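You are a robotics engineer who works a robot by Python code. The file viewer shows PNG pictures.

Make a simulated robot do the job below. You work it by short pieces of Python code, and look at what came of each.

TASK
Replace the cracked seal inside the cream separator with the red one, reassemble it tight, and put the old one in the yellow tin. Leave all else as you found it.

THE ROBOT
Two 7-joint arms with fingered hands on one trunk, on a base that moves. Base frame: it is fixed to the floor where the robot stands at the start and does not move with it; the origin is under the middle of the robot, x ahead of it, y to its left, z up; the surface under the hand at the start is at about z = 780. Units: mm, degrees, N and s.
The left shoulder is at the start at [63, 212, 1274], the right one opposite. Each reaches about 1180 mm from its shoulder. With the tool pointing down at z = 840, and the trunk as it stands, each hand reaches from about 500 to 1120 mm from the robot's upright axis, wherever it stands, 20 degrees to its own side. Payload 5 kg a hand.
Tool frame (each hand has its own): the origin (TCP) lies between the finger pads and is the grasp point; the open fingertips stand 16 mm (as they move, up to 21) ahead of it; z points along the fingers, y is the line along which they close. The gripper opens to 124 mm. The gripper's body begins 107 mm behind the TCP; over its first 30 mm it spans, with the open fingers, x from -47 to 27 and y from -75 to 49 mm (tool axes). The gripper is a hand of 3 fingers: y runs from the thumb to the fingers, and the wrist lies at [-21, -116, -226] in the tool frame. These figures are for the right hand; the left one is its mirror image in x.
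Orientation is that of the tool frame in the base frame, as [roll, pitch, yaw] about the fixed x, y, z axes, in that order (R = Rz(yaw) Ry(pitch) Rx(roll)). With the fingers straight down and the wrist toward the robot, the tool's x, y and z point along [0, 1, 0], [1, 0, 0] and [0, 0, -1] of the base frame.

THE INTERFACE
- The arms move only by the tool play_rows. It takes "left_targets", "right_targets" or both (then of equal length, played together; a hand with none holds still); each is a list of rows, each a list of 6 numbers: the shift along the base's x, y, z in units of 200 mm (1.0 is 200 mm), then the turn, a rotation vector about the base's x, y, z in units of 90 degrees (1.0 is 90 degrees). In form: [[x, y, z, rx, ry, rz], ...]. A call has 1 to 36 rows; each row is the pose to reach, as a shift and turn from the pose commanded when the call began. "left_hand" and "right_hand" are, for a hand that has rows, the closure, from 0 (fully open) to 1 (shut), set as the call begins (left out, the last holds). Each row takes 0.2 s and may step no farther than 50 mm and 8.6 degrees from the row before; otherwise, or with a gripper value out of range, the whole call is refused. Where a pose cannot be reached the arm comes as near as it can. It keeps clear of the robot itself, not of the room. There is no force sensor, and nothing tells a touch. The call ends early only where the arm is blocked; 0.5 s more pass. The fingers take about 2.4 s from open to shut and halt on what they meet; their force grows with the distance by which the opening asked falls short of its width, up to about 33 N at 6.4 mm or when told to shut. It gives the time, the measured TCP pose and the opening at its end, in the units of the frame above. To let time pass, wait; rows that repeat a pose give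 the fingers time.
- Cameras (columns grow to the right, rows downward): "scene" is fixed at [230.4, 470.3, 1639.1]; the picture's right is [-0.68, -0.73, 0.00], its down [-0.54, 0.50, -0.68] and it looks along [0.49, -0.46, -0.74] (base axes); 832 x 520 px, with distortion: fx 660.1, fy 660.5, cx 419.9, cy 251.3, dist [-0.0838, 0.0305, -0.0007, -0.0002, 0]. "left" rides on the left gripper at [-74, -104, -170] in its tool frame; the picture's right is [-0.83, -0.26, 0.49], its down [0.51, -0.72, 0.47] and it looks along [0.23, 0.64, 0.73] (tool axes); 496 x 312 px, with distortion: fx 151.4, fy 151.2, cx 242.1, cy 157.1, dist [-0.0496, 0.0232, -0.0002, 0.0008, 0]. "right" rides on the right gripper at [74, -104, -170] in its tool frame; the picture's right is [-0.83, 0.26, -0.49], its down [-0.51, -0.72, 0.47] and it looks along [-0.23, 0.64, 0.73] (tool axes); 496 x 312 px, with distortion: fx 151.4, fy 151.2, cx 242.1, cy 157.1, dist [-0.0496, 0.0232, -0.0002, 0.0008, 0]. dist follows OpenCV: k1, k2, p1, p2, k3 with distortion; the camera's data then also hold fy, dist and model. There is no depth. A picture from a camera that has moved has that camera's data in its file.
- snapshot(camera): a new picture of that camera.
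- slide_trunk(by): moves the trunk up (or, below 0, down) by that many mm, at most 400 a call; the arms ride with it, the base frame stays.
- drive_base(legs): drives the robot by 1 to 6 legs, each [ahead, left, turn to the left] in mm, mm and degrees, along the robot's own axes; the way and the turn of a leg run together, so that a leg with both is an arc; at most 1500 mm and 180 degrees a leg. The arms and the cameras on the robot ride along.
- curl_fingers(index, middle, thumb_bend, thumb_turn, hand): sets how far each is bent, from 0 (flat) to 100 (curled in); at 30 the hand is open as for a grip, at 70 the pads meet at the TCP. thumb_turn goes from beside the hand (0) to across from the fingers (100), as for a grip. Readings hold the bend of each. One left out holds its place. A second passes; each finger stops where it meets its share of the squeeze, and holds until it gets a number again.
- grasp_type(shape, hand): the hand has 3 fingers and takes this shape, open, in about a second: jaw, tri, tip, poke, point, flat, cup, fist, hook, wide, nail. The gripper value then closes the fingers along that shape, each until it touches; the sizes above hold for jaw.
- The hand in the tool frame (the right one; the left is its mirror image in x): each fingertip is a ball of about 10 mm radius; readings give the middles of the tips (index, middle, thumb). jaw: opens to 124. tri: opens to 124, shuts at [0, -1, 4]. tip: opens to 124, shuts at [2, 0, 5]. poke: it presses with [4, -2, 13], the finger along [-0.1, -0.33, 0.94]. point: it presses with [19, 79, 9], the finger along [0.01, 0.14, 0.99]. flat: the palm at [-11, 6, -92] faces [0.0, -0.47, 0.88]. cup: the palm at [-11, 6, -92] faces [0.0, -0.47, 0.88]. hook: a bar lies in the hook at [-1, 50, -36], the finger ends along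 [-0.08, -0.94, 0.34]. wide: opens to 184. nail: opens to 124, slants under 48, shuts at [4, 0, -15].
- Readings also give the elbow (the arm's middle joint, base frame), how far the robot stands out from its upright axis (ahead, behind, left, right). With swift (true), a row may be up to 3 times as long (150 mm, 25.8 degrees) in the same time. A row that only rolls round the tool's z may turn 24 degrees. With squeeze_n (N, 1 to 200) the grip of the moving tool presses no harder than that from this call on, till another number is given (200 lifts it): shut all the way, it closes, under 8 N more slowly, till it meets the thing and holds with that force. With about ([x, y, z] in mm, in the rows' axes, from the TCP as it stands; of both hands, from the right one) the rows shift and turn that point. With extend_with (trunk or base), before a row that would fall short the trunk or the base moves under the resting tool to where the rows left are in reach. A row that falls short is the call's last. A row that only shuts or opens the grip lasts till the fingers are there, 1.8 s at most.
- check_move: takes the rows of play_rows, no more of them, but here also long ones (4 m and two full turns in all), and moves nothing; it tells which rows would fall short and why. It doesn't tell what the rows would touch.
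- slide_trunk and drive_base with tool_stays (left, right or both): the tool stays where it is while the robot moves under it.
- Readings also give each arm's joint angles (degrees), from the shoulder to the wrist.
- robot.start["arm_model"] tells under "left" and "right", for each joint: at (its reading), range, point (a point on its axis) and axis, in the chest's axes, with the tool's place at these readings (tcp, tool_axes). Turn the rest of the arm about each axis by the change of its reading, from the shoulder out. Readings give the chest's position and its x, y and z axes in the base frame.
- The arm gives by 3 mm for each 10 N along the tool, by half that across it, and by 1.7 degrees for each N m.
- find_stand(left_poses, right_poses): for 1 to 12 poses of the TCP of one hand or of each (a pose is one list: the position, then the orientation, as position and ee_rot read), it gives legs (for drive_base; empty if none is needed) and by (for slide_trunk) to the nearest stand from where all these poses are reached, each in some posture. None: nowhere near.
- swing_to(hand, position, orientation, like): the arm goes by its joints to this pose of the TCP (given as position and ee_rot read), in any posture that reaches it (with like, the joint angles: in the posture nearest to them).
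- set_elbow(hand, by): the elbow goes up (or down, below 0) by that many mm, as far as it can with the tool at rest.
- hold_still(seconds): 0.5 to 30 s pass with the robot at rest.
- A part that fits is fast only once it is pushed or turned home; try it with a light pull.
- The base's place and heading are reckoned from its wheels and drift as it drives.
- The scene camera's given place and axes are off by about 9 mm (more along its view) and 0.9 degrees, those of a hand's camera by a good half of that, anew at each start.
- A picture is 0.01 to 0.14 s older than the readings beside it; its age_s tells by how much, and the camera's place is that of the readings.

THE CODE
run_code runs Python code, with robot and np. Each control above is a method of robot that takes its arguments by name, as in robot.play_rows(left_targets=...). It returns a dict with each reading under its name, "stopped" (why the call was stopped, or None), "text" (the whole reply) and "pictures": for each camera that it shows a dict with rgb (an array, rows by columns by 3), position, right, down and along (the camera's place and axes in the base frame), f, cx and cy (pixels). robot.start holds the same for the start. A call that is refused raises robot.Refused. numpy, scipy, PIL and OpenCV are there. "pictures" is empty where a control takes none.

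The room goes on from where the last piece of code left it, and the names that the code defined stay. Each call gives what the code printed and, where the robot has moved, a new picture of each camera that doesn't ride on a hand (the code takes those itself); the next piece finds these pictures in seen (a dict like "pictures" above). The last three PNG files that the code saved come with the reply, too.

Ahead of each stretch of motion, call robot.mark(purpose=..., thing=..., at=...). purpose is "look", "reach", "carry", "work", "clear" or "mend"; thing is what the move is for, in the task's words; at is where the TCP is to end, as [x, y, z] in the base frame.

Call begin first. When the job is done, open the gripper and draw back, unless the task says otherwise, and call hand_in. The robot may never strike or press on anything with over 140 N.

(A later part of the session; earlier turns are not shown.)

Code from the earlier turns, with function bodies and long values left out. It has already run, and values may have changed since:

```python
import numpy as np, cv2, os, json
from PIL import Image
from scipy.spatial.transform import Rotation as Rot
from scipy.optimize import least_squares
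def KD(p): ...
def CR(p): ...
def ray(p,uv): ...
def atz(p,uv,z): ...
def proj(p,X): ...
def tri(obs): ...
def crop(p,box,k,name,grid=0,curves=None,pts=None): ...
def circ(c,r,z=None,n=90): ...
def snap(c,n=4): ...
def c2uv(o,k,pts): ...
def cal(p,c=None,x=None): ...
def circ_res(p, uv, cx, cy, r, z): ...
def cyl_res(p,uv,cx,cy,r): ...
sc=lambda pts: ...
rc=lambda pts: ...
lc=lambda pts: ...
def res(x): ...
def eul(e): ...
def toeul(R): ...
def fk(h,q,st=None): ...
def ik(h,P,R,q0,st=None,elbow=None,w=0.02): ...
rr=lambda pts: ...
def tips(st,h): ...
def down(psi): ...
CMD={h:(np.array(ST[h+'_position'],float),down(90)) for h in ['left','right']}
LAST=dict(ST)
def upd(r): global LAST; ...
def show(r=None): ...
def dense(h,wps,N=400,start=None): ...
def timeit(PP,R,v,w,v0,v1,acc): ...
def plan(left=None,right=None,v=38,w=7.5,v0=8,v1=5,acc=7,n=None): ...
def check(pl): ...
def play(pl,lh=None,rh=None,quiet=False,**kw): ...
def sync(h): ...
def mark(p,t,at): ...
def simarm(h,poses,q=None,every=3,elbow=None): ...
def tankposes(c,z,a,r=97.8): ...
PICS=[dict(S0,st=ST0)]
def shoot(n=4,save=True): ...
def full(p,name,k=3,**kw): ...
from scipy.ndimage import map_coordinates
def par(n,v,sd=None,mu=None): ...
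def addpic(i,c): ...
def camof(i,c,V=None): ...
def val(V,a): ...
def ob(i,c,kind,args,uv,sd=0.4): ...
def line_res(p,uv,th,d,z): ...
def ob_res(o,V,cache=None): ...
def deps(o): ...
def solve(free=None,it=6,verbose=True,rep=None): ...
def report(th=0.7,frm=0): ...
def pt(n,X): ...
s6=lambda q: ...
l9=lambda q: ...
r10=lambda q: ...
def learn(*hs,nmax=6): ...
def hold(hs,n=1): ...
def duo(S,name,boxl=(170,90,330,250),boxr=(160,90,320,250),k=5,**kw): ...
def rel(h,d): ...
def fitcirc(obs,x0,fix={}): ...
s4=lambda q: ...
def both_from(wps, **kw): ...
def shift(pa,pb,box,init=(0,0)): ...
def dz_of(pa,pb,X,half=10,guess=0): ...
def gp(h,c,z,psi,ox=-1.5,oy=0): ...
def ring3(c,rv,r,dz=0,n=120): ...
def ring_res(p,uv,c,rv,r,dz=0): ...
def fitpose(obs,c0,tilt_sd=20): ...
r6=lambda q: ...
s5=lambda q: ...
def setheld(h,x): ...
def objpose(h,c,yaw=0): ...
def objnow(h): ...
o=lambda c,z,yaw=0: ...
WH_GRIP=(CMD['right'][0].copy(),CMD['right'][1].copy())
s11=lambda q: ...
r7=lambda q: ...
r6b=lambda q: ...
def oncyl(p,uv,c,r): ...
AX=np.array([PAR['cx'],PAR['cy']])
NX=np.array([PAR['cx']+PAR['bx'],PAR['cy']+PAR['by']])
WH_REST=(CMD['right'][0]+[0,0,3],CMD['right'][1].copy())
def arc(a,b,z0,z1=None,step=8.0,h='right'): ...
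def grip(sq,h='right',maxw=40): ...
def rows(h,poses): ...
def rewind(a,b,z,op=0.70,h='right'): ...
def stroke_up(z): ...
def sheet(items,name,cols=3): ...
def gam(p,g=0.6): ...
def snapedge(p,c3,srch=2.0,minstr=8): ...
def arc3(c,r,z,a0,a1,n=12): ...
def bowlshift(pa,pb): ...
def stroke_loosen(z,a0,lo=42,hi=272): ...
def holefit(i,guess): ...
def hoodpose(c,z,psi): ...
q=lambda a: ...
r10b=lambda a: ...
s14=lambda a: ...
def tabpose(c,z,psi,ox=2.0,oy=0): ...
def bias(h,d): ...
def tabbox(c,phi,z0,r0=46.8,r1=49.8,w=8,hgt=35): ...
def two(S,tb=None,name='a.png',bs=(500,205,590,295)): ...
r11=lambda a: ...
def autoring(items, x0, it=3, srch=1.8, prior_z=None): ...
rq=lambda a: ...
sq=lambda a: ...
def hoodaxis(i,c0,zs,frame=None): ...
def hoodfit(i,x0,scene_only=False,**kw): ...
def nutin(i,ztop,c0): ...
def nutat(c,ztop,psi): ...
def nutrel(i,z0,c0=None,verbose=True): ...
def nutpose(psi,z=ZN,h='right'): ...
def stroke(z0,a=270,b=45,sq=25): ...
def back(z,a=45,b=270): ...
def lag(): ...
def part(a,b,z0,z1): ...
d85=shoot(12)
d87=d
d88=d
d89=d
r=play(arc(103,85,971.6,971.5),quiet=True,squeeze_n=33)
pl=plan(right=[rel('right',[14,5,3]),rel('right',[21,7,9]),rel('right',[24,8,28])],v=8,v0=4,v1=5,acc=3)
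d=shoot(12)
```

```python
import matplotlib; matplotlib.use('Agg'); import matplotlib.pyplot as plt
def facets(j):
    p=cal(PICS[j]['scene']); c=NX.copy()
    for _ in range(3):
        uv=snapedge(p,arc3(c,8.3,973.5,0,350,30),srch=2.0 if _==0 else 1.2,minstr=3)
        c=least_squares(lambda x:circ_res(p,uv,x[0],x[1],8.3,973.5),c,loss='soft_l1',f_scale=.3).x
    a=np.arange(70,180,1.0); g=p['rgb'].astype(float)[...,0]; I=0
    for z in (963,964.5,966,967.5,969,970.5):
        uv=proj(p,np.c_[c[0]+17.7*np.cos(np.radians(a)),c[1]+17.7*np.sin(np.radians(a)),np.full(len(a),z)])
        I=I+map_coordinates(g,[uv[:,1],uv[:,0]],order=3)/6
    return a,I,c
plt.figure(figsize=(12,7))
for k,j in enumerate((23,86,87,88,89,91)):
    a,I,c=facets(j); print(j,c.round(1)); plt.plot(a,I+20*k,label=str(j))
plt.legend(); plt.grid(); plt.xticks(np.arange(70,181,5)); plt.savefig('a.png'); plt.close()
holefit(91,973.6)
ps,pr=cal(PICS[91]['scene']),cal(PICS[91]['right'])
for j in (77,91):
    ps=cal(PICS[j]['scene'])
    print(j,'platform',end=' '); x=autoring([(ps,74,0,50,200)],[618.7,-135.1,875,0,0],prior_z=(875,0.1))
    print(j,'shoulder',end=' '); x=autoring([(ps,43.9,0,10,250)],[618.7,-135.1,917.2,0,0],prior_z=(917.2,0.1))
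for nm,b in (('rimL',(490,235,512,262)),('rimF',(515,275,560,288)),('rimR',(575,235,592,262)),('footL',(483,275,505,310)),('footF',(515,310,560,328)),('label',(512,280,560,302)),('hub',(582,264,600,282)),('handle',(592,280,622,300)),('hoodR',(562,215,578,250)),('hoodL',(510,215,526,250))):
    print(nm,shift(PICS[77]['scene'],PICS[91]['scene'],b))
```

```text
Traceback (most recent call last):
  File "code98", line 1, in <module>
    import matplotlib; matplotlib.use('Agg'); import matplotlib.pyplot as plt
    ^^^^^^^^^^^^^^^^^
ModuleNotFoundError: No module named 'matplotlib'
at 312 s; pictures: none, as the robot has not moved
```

```python
def facets(j):
    p=cal(PICS[j]['scene']); c=NX.copy()
    for _ in range(3):
        uv=snapedge(p,arc3(c,8.3,973.5,0,350,30),srch=2.0 if _==0 else 1.2,minstr=3)
        c=least_squares(lambda x:circ_res(p,uv,x[0],x[1],8.3,973.5),c,loss='soft_l1',f_scale=.3).x
    a=np.arange(70,180,1.0); g=p['rgb'].astype(float)[...,0]; I=0
    for z in (963,964.5,966,967.5,969,970.5):
        uv=proj(p,np.c_[c[0]+17.7*np.cos(np.radians(a)),c[1]+17.7*np.sin(np.radians(a)),np.full(len(a),z)])
        I=I+map_coordinates(g,[uv[:,1],uv[:,0]],order=3)/6
    return a,I,c
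im=np.full((900,1150,3),255,np.uint8)
for t in range(70,181,10):
    cv2.line(im,((t-70)*10+20,0),((t-70)*10+20,880),(200,200,200),1); cv2.putText(im,str(t),((t-70)*10+5,895),0,0.5,(0,0,0),1)
for k,j in enumerate((23,86,87,88,89,91)):
    a,I,c=facets(j); print(j,c.round(1))
    cv2.polylines(im,[np.c_[(a-70)*10+20,980-2*I-125*k].astype(np.int32)],False,(0,0,255) if k%2 else (255,0,0),2); cv2.putText(im,str(j),(25,int(960-2*I[0]-125*k)),0,0.6,(0,0,0),2)
Image.fromarray(im).save('a.png')
holefit(91,973.6)
for j in (77,91):
    ps=cal(PICS[j]['scene'])
    print(j,'shoulder',end=' '); x=autoring([(ps,43.9,0,10,250)],[618.7,-135.1,917.2,0,0],prior_z=(917.2,0.1))
for nm,b in (('rimL',(490,235,512,262)),('rimF',(515,275,560,288)),('rimR',(575,235,592,262)),('footL',(483,275,505,310)),('footF',(515,310,560,328)),('label',(512,280,560,302)),('hub',(582,264,600,282)),('handle',(592,280,622,300)),('hoodR',(562,215,578,250)),('hoodL',(510,215,526,250))):
    print(nm,shift(PICS[77]['scene'],PICS[91]['scene'],b))
```

```text
23 [ 618.4 -134.9]
86 [ 618.6 -134.9]
87 [ 618.8 -135.2]
88 [ 619.1 -135.4]
89 [ 618.9 -135.9]
91 [ 620.5 -135.1]
91 axis [ 620.3 -136.4] n 23 rms 0.36 nut top 973.5 bore r 8.6 n 30 rms 0.12
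77 shoulder pose [ 6.188e+02 -1.352e+02  9.172e+02  0.000e+00 -5.000e-01] sd [0.5 0.5 0.1 0.9 1. ] n 35 med 0.1 [-0.1]
91 shoulder pose [ 6.210e+02 -1.353e+02  9.172e+02  3.000e-01 -4.000e-01] sd [0.4 0.4 0.1 0.7 0.8] n 34 med 0.1 [-0.08]
rimL (array([-0.74280129, -0.49124548]), np.float32(0.98479253))
rimF (array([-0.87001466, -0.85237622]), np.float32(0.9974897))
rimR (array([-0.76484872, -0.57870675]), np.float32(0.99872977))
footL (array([-0.64658083, -0.47209133]), np.float32(0.98261213))
footF (array([-0.42841455, -0.83743163]), np.float32(0.99116385))
label (array([-1.11969082, -0.80887428]), np.float32(0.9952495))
hub (array([-0.95235394, -0.05370306]), np.float32(0.9830091))
handle (array([-0.93513042,  0.28060639]), np.float32(0.9789308))
hoodR (array([-1.10408175, -3.67987883]), np.float32(0.798123))
hoodL (array([-0.95613489, -0.55501839]), np.float32(0.99164194))
at 312 s; pictures: a.png
```

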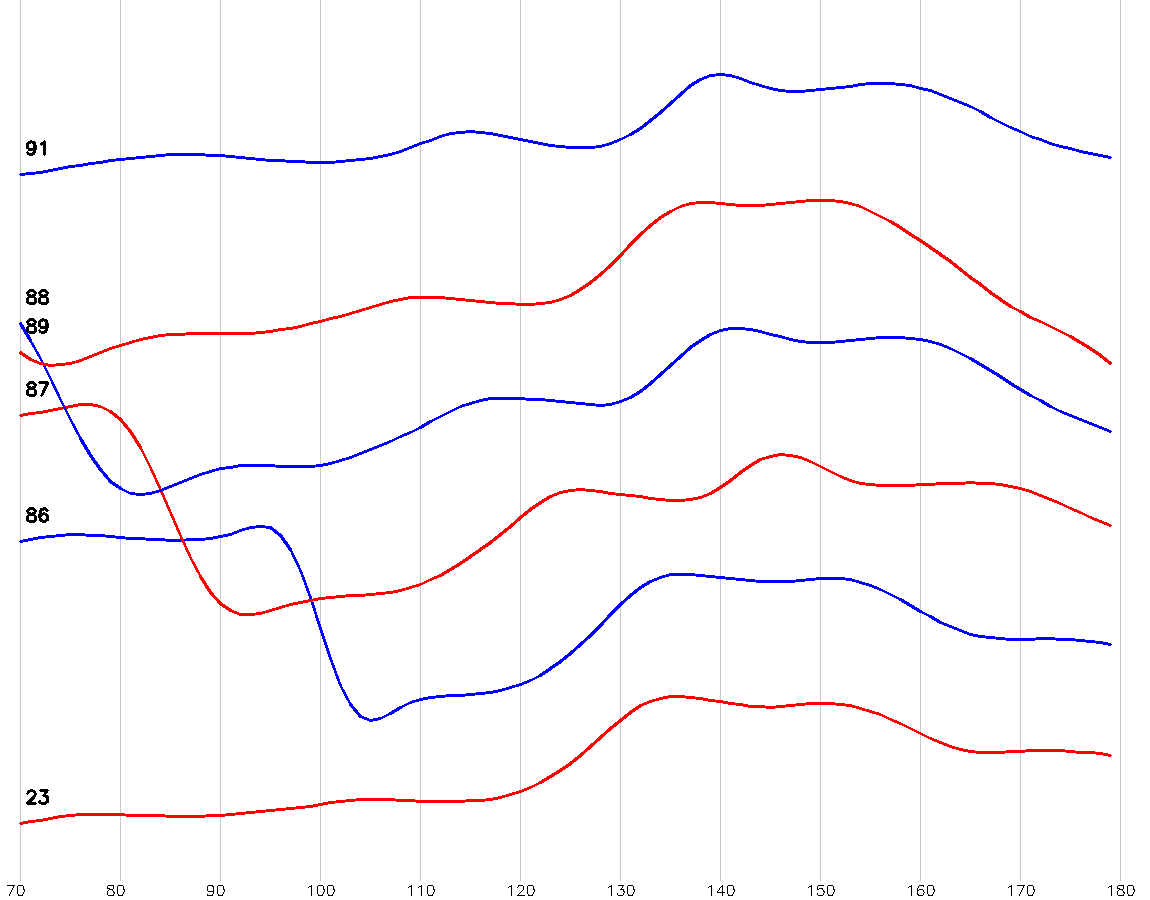

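```python
im=np.full((900,1150,3),255,np.uint8)
for t in range(70,181,10):
    cv2.line(im,((t-70)*10+20,0),((t-70)*10+20,880),(200,200,200),1); cv2.putText(im,str(t),((t-70)*10+5,895),0,0.5,(0,0,0),1)
for k,j in enumerate((23,26,77,79,80,86)):
    a,I,c=facets(j); print(j,c.round(1))
    cv2.polylines(im,[np.c_[(a-70)*10+20,980-2*I-125*k].astype(np.int32)],False,(0,0,255) if k%2 else (255,0,0),2); cv2.putText(im,str(j),(1100,int(960-2*I[-1]-125*k)),0,0.6,(0,0,0),2)
Image.fromarray(im).save('a.png')
print(bowlshift(PICS[23],PICS[26]),bowlshift(PICS[23],PICS[25]))
sheet([(PICS[j]['right'],(220,155,275,210),9,{}) for j in (24,25,26)],'b.png',3)
sheet([(PICS[j]['scene'],(528,190,570,228),10,{}) for j in (23,26)],'c.png',4)
```

```text
23 [ 618.4 -134.9]
26 [ 619.2 -135.7]
77 [ 619.1 -136.2]
79 [ 618.4 -134.7]
80 [ 619.1 -134. ]
86 [ 618.6 -134.9]
[array([ 1.78, -0.19]), array([ 1.19, -0.24]), array([ 0.02, -0.18])] [array([-0.04, -0.02]), array([-0.02, -0.01]), array([-0.01,  0.01])]
at 312 s; pictures: a.png, b.png, c.png
```

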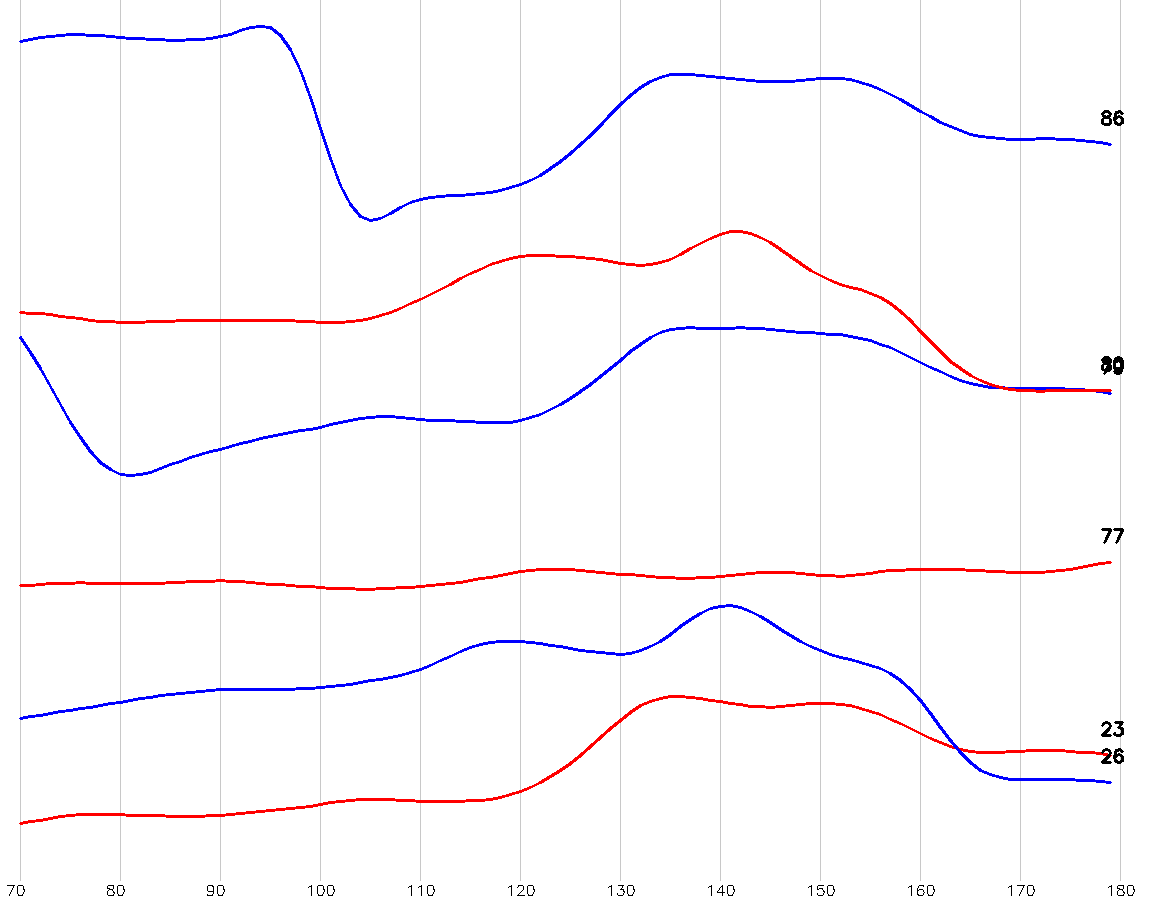

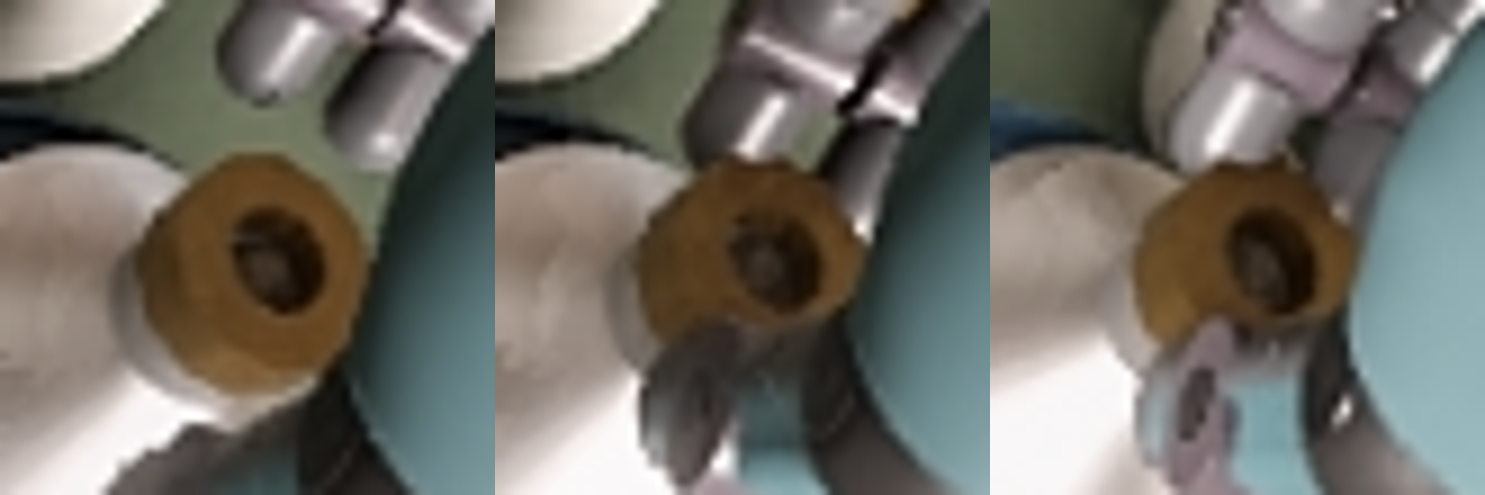

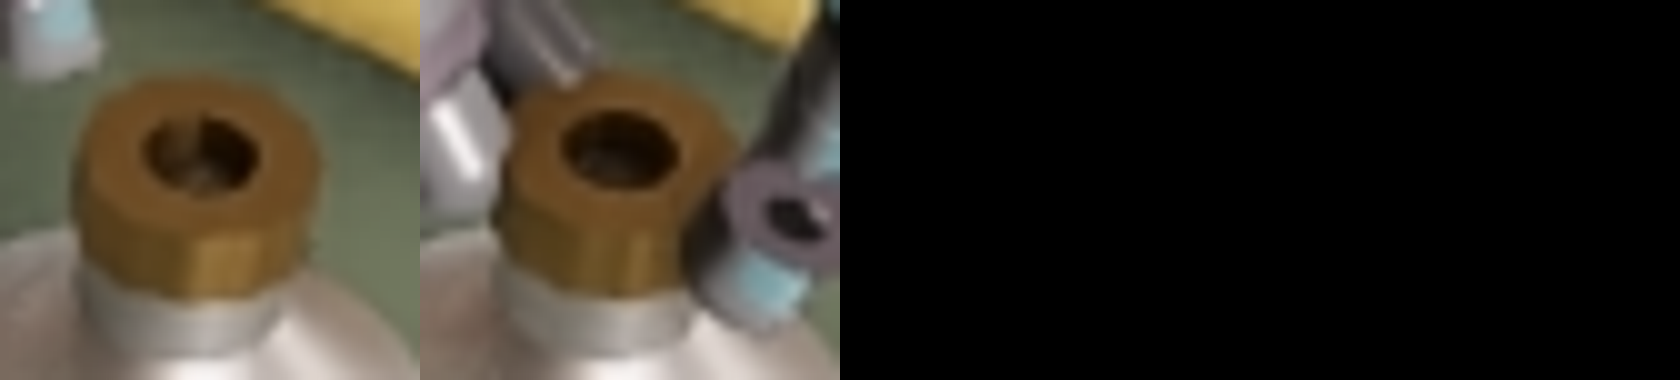

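```python
ps=cal(PICS[91]['scene'])
X=np.r_[AX,875]; J=np.array([proj(ps,X+e)[0]-proj(ps,X)[0] for e in ([1,0,0],[0,1,0])]).T
print(np.linalg.solve(J,[-0.8,-0.62]))
DS=np.array([2.0,-0.1]); AX0=AX.copy(); AX=AX0+DS; NX0=NX.copy(); NX=NX0+DS
print(AX,NX,WH_REST[0],WH_GRIP[0])
xw=autoring([(ps,74,0,0,350)],[808,-213,848,0,0],prior_z=(848,0.3))
xw=autoring([(ps,74,0,0,350),(cal(PICS[91]['right']),74,0,100,200)],[808,-213,848,0,0])
for j in (19,20,21,22,23):
    st=PICS[j]['st']; print(j,np.round(st['right_position'],1),np.round(st['right_ee_rot'],1),st['right_opening'],st['right_fingertips'])
sheet([(ps,(415,145,545,255),6,dict(curves=[ring3(xw[:3],xw[3:],74,0)] if False else [arc3(xw[:2],74,xw[2],0,360,60)])),(PICS[23]['scene'],(415,145,545,255),6,{})],'a.png',2)
```

```text
[ 1.76507766 -0.13526591]
[ 620.72936402 -135.24958854] [ 620.66438    -135.66241238] [ 807.55417972 -211.83597278  834.46666667] [ 617.80819432 -134.07480276  920.06666667]
pose [ 805.4 -211.8  848.     1.4    2.2] sd [0.4 0.4 0.3 0.4 0.4] n 53 med 0.29 [0.12]
pose [ 812.1 -219.5  838.9    1.     1.7] sd [1.4 1.6 1.9 0.4 0.4] n 62 med 0.3 [0.02, 0.29]
19 [ 617.9 -134.   919.9] [180.   0. 130.] 177.2 [[8.0, 98.0, -16.2], [-15.9, 97.4, -15.0], [-0.8, -98.9, -16.9]]
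20 [ 618.  -135.9  921.8] [179.7  -0.2 130.1] 142.7 [[8.7, 81.9, -2.5], [-15.5, 79.6, 0.5], [-0.3, -83.4, -3.6]]
21 [ 617.2 -135.2 1041.5] [ 1.8e+02 -1.0e-01  1.3e+02] 143.4 [[7.8, 81.0, -0.5], [-15.1, 78.9, 1.5], [0.4, -83.9, -4.9]]
22 [ 807.  -211.5  839.3] [180.   -0.2 130. ] 142.1 [[8.7, 82.2, -0.8], [-15.1, 78.9, 1.5], [-1.0, -84.0, -4.5]]
23 [ 806.7 -211.3  832. ] [ 1.797e+02 -1.000e-01  1.300e+02] 141.8 [[8.3, 80.4, -1.5], [-16.0, 79.4, 0.8], [0.2, -85.2, -5.7]]
at 312 s; pictures: a.png
```

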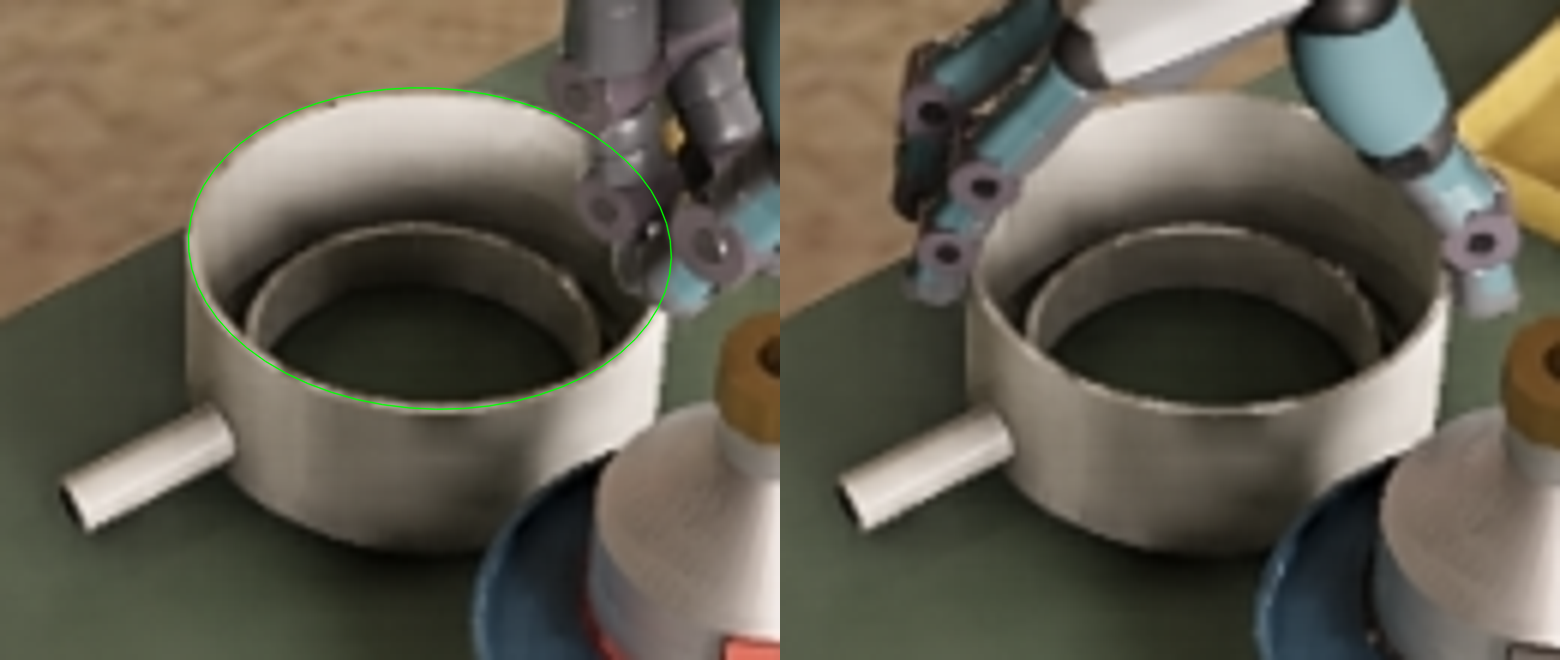

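```python
WG=(WH_REST[0]+[-0.8,-0.3,0],down(130)); WG[0][2]=833.3
hov=(WG[0]+[0,0,40],WG[1])
pl=plan(right=[(np.array([715,-160,1000.]),103),(np.array([793,-205,945.]),126),hov],v=26,v0=8,v1=8,acc=6)
for P,R in pl['right']: print(P.round(0),end=' ')
if check(pl):
    mark('reach','white spout ring',WG[0])
    play(pl,rh=0.04,squeeze_n=10)
    d=shoot(); i=len(PICS)-1
    xw=autoring([(cal(d['scene']),74,0,60,220),(cal(d['right']),74,0,0,350)],[807,-212,847,0,0])
    crop(cal(d['right']),(130,90,330,290),5,'a.png',curves=[ring3(xw[:3],xw[3:],74)])
```

```text
[ 651. -131. 1000.] [ 666. -137. 1000.] [ 685. -146. 1000.] [ 707. -156. 1000.] [ 728. -167.  998.] [ 748. -178.  990.] [ 766. -189.  978.] [ 782. -199.  962.] [ 794. -206.  942.] [ 801. -209.  919.] [ 805. -211.  899.] [ 806. -212.  883.] [ 807. -212.  873.] 13 rows: every row is in reach
t 314.6 stopped None trunk [-465.0, 98.0]
  left [421.8, 209.6, 940.9] [-179.9, -0.1, -0.2] cmd [419.8 209.2 940.1] open 49.7 jaw elbow [138.9, 619.1, 1029.0] 
     q [33.6, 59.1, -13.7, 136.3, 90.2, -81.4, -39.2] tips [[-8.5, 33.5, 5.3], [15.7, 33.7, 5.2], [-0.5, -36.2, 3.5]]
  right [807.5, -212.2, 873.6] [-179.9, -0.1, 129.9] cmd [ 806.8 -212.1  873.3] open 175.6 wide elbow [424.6, -528.2, 1319.9] 
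     q [-54.9, 135.6, 50.9, 90.6, 97.5, -22.2, 2.1] tips [[8.7, 98.4, -15.2], [-15.7, 97.4, -15.3], [-0.5, -98.4, -16.4]]
pics # 92
pose [ 811.  -214.6  841.9    2.4    1.2] sd [0.3 0.3 0.6 0.5 0.3] n 61 med 0.24 [0.12, 0.1]
at 315 s; pictures: scene, a.png
```

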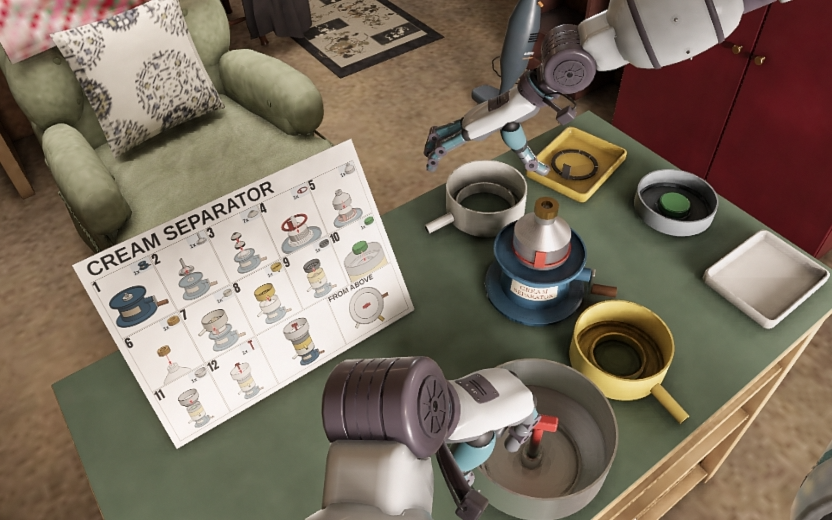

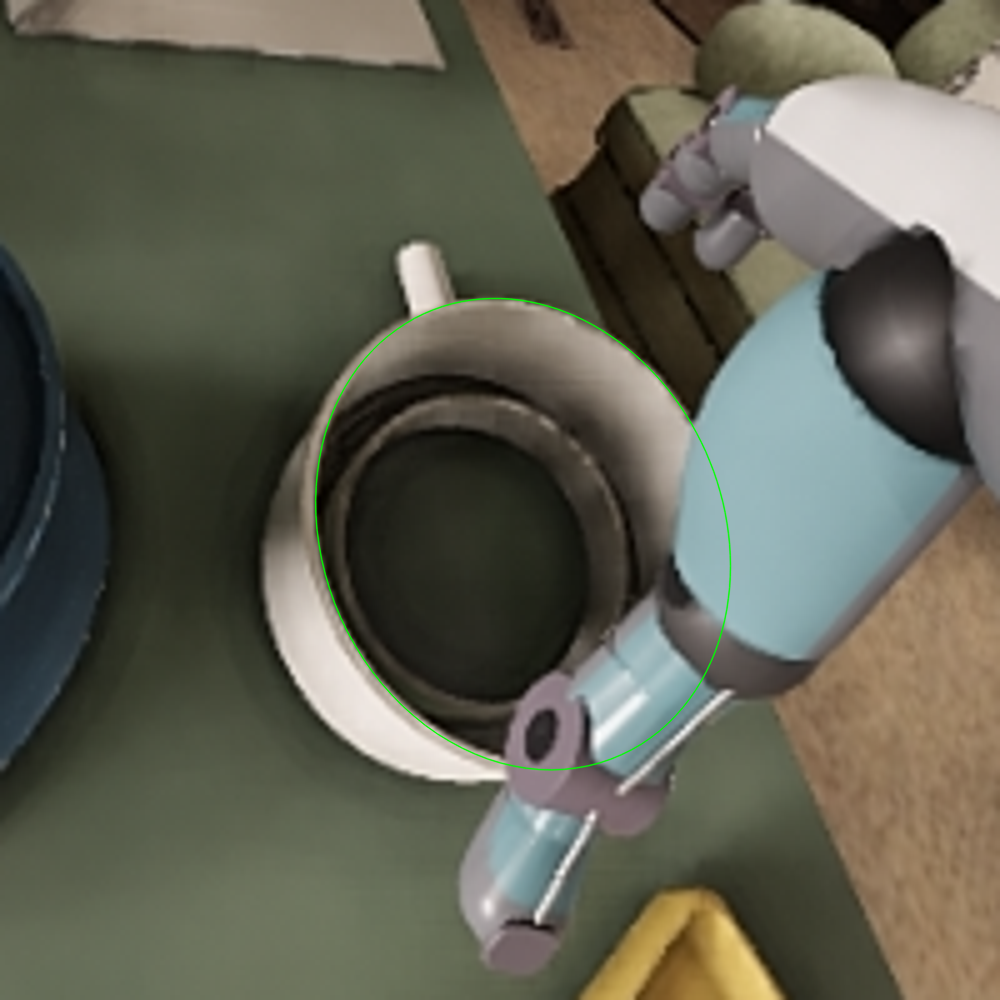

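```python
WG=(np.array([807.2,-212.2,833.0]),down(130))
play(plan(right=[WG],v=16,v0=6,v1=4,acc=5),quiet=True)
grip(10,maxw=150); show()
d=shoot(); i=len(PICS)-1
sheet([(PICS[j]['right'],(140,80,340,300),4,{}) for j in (20,23,i)],'a.png',3)
print(shift(PICS[23]['scene'],d['scene'],(440,195,500,235)),shift(PICS[92]['scene'],d['scene'],(440,195,500,235)))
```

```text
gripped 145.0 [[9.0, 81.1, -2.0], [-16.7, 79.7, -0.2], [-0.5, -84.5, -4.9]]
t 317.8 stopped None trunk [-465.0, 98.0]
  left [421.5, 209.6, 940.8] [-179.9, -0.1, -0.2] cmd [419.8 209.2 940.1] open 49.7 jaw elbow [140.6, 620.2, 1030.4] 
     q [33.6, 59.1, -13.7, 136.3, 90.2, -81.4, -39.2] tips [[-8.5, 33.5, 5.3], [15.7, 33.7, 5.2], [-0.5, -36.2, 3.5]]
  right [807.6, -212.3, 833.1] [-179.9, 0.0, 129.9] cmd [ 807.2 -212.2  833. ] open 145.0 wide elbow [430.1, -518.2, 1301.3] 
     q [-58.1, 137.1, 50.1, 88.5, 96.3, -19.0, 2.5] tips [[9.0, 81.1, -2.0], [-16.7, 79.7, -0.2], [-0.5, -84.5, -4.9]]
pics # 93
(array([-0.11680883, -0.12561377]), np.float32(0.99182284)) (array([-0.53004467,  0.03726935]), np.float32(0.9948146))
at 318 s; pictures: scene
```

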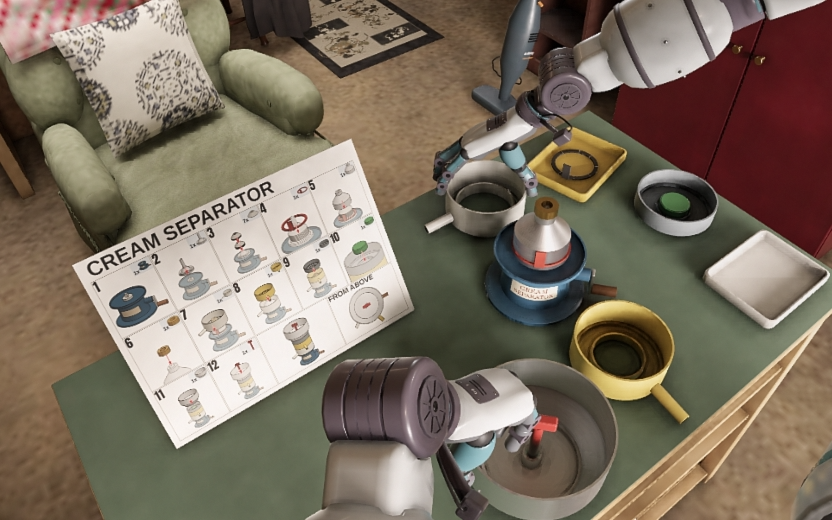

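```python
sheet([(PICS[j]['right'],(160,90,340,290),3,{}) for j in (20,23,93)],'a.png',3)
for j in (21,22,23,93):
    print(j,[shift(PICS[20]['right'],PICS[j]['right'],b)[0].round(1) for b in ((215,120,250,140),(195,160,215,200),(240,135,280,160))])
```

```text
21 [array([-1.9,  0.6]), array([-1.6,  2.2]), array([3.3, 4.3])]
22 [array([-0.6,  1.2]), array([0.3, 2.3]), array([-0.8,  1.5])]
23 [array([-0.1,  0.7]), array([0.5, 1.2]), array([-1.5,  1.5])]
93 [array([-0.5,  0.7]), array([1.2, 1.1]), array([-1.6,  1.4])]
at 318 s; pictures: a.png
```

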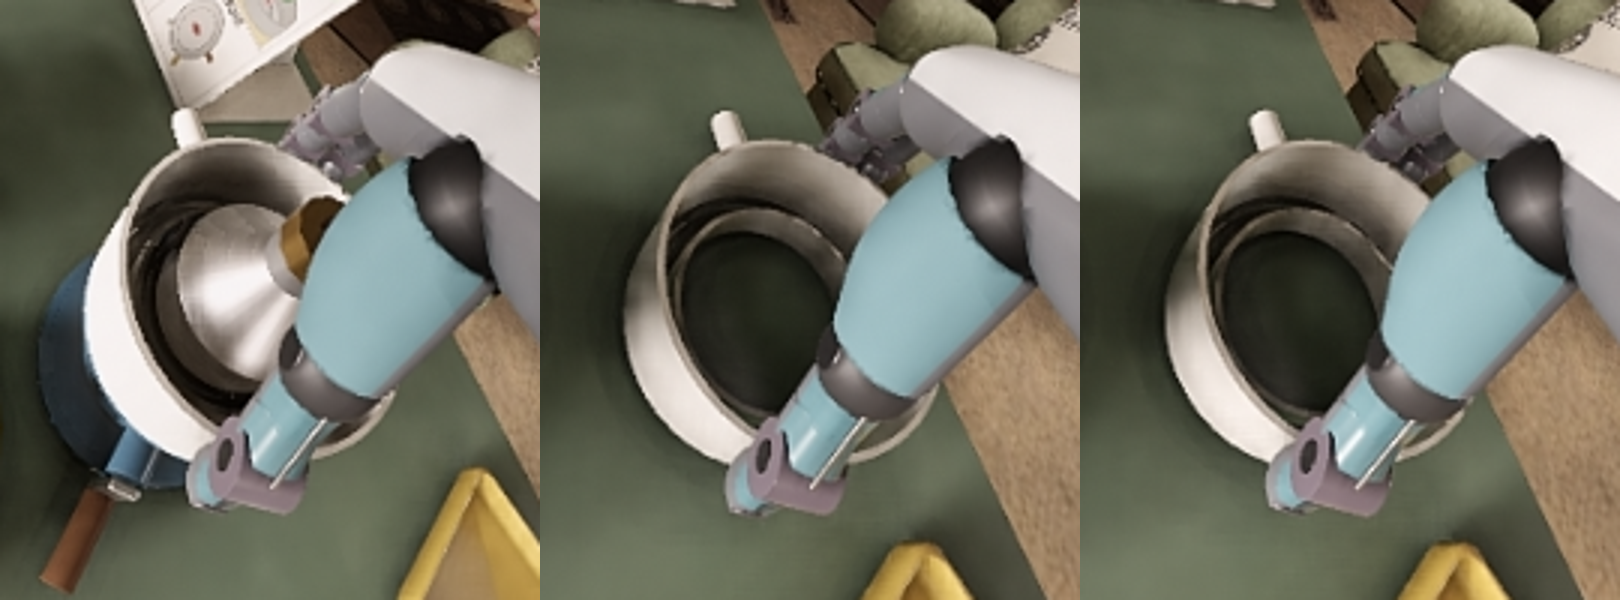

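```python
WT=WH_GRIP[0]+[-0.8+DS[0],-0.3+DS[1],0]; print(WT)
P0=CMD['right'][0].copy()
pl=plan(right=[(P0+[0,0,50],130),(np.array([796,-207,972.]),130),(np.array([735,-182,1043.]),130),(np.array([650,-147,1052.]),130),(np.r_[WT[:2],1030],130),(np.r_[WT[:2],992],130)],v=28,v0=5,v1=5,acc=5)
for P,R in pl['right']: print(P.round(0),end=' ')
if check(pl):
    mark('carry','white spout ring',WT)
    play(pl)
    d=shoot(); i=len(PICS)-1
    sheet([(PICS[j]['right'],(160,90,340,290),3,{}) for j in (20,93,i)],'a.png',3)
    sheet([(PICS[j]['scene'],(450,130,640,330),4,{}) for j in (20,i)],'b.png',2)
```

```text
[ 619.00819432 -134.47480276  920.06666667]
[ 807. -212.  840.] [ 807. -212.  852.] [ 807. -212.  869.] [ 807. -212.  891.] [ 805. -211.  917.] [ 802. -210.  944.] [ 796. -207.  970.] [ 786. -203.  995.] [ 771. -197. 1017.] [ 752. -189. 1035.] [ 728. -179. 1044.] [ 703. -169. 1048.] [ 678. -159. 1051.] [ 653. -148. 1052.] [ 630. -139. 1045.] [ 619. -134. 1028.] [ 619. -134. 1011.] [ 619. -134.  999.] [ 619. -134.  992.] 19 rows: every row is in reach
t 322.0 stopped None trunk [-465.0, 98.0]
  left [421.5, 209.4, 940.9] [-179.8, -0.1, -0.2] cmd [419.8 209.2 940.1] open 49.7 jaw elbow [139.4, 617.2, 1032.5] 
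     q [33.5, 59.1, -13.7, 136.2, 90.1, -81.4, -39.3] tips [[-8.5, 33.5, 5.3], [15.7, 33.7, 5.2], [-0.5, -36.2, 3.5]]
  right [621.5, -135.8, 990.8] [-179.9, -0.1, 129.9] cmd [ 619.  -134.5  992. ] open 141.6 wide elbow [347.2, -576.7, 1404.2] 
     q [-37.6, 127.3, 47.4, 125.5, 65.7, -34.0, 44.6] tips [[7.8, 79.5, -0.8], [-15.2, 79.0, 1.0], [0.1, -84.1, -5.0]]
pics # 94
at 322 s; pictures: scene, a.png, b.png
```

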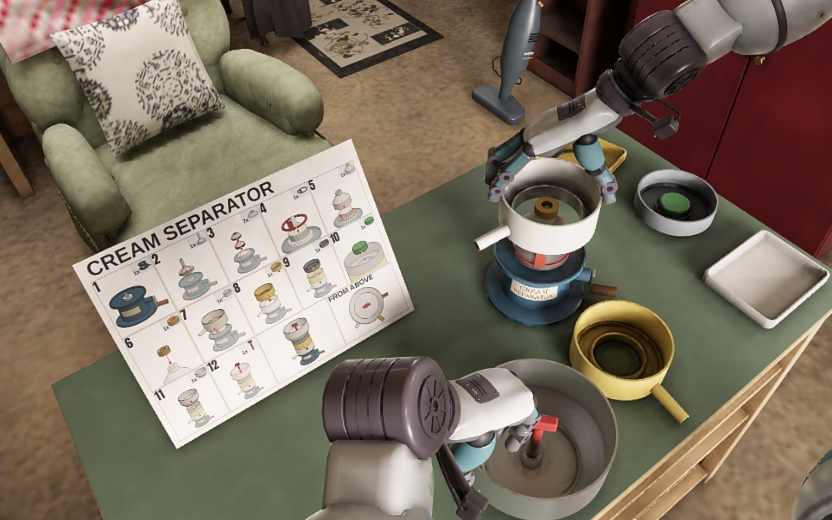

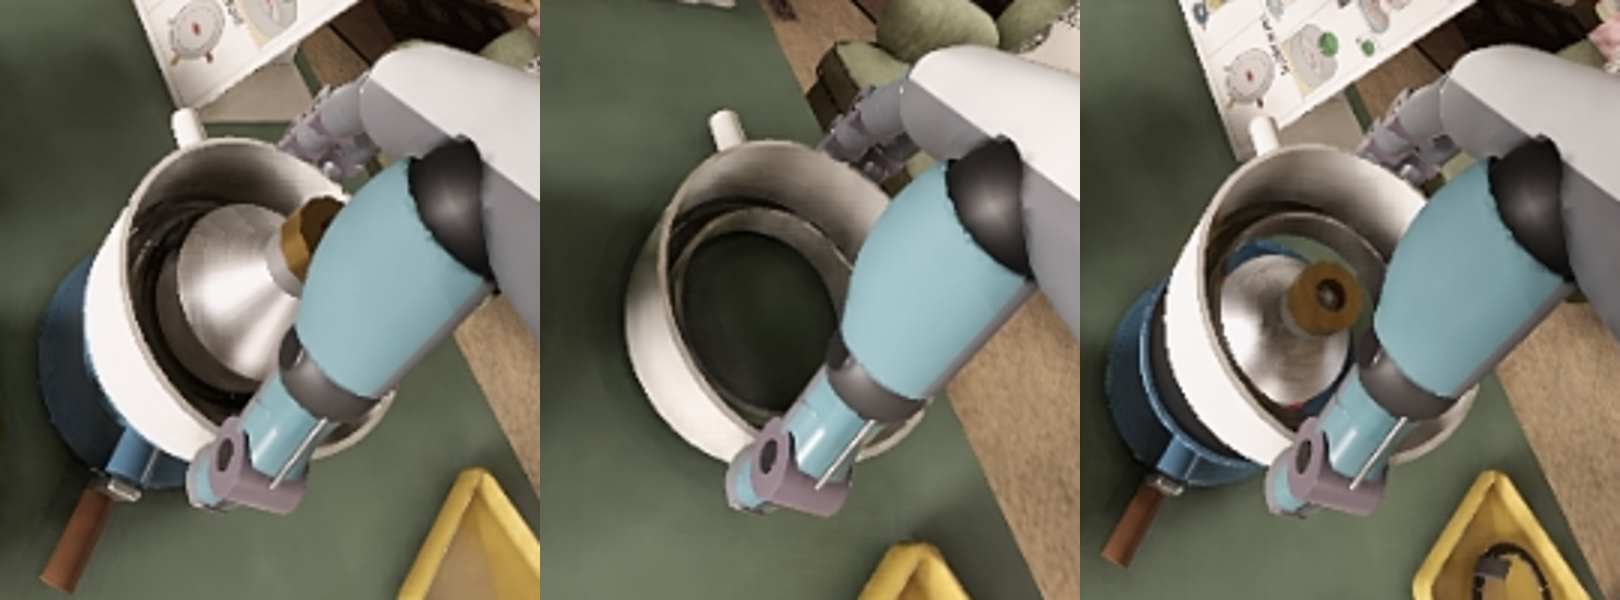

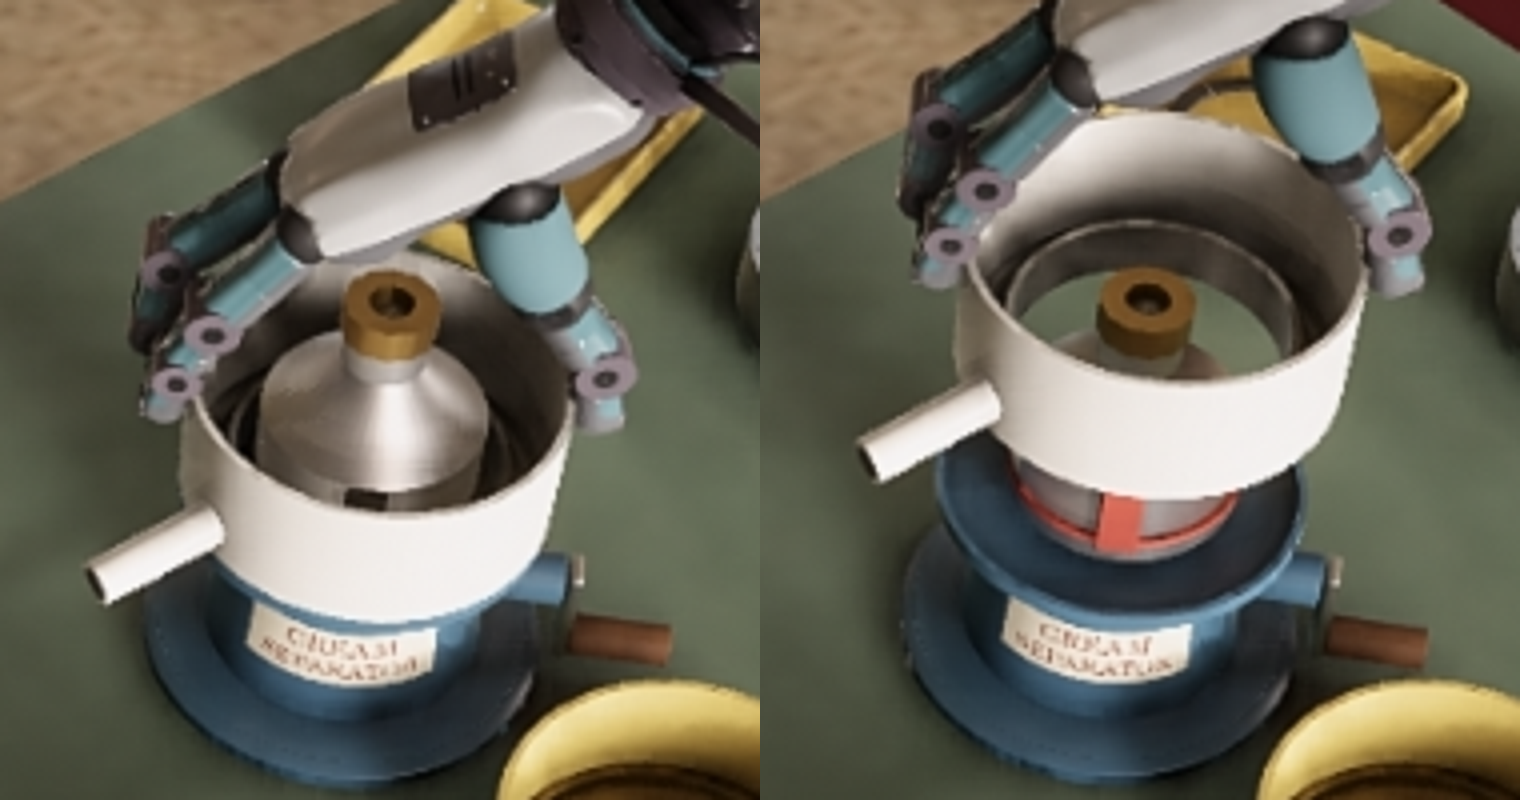

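```python
def ringfit(i,x0,H,show_=None,sc=True,Ri=71.2,**kw):
    ps,pr=cal(PICS[i]['scene']),cal(PICS[i]['right'])
    az=lambda p:np.degrees(np.arctan2(p['position'][1]-x0[1],p['position'][0]-x0[0]))
    a_s,a_r=az(ps),az(pr)
    it=[(pr,Ri,0,a_r-45,a_r+25),(pr,74,0,a_r-140,a_r-85),(pr,74,-H,a_r-35,a_r+25)]
    if sc: it+=[(ps,Ri,0,a_s-50,a_s+65),(ps,74,-H,a_s-25,a_s+65),(ps,74,0,a_s+140,a_s+195)]
    x=autoring(it,x0,**kw)
    if show_:
        cur=lambda p:[arc3([0,0],r,dz,a0,a1,20)@Rot.from_rotvec(np.radians([x[3],x[4],0])).as_matrix().T+x[:3] for q,r,dz,a0,a1 in it if q is p]
        u=proj(ps,x[:3]-[0,0,H/2])[0].astype(int); v=proj(pr,x[:3]-[0,0,H/2])[0].astype(int)
        sheet([(ps,(u[0]-70,u[1]-70,u[0]+70,u[1]+70),6,dict(curves=cur(ps))),(pr,(v[0]-70,v[1]-75,v[0]+70,v[1]+65),6,dict(curves=cur(pr)))],show_,2)
    return x
x20=ringfit(20,[618.7,-135.1,935.1,0,0],60,'a.png')
x19=ringfit(19,[618.7,-135.1,935.1,0,0],60)
x94=ringfit(94,[621,-135.1,1005,0,0],60,'b.png',srch=2.2)
hoodaxis(94,NX,917.2)
holefit(94,973.5)
```

```text
pose [ 6.180e+02 -1.361e+02  9.349e+02 -5.000e-01  3.000e-01] sd [0.2 0.2 0.4 0.3 0.2] n 62 med 0.11 [-0.01, 1.09, -0.1, -0.04, 0.3, 1.3]
pose [ 6.184e+02 -1.358e+02  9.343e+02  4.000e-01  4.000e-01] sd [0.2 0.2 0.4 0.3 0.2] n 62 med 0.21 [-0.04, 0.07, -0.12, -0.01, 0.63, 0.46]
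pose [ 6.1900e+02 -1.3850e+02  1.0016e+03 -1.3000e+00 -3.0000e-01] sd [0.2 0.4 0.5 0.3 0.2] n 62 med 0.26 [-0.02, 1.03, -0.05, 0.04, 0.44, 0.63]
94 hood axis [ 622.8 -136.5] in tool [-1.5  0.7 73.6] rms 0.75 24
94 axis [ 622.3 -136.5] n 24 rms 0.72 nut top 970.6 bore r 8.6 n 30 rms 0.47
at 322 s; pictures: a.png, b.png
```

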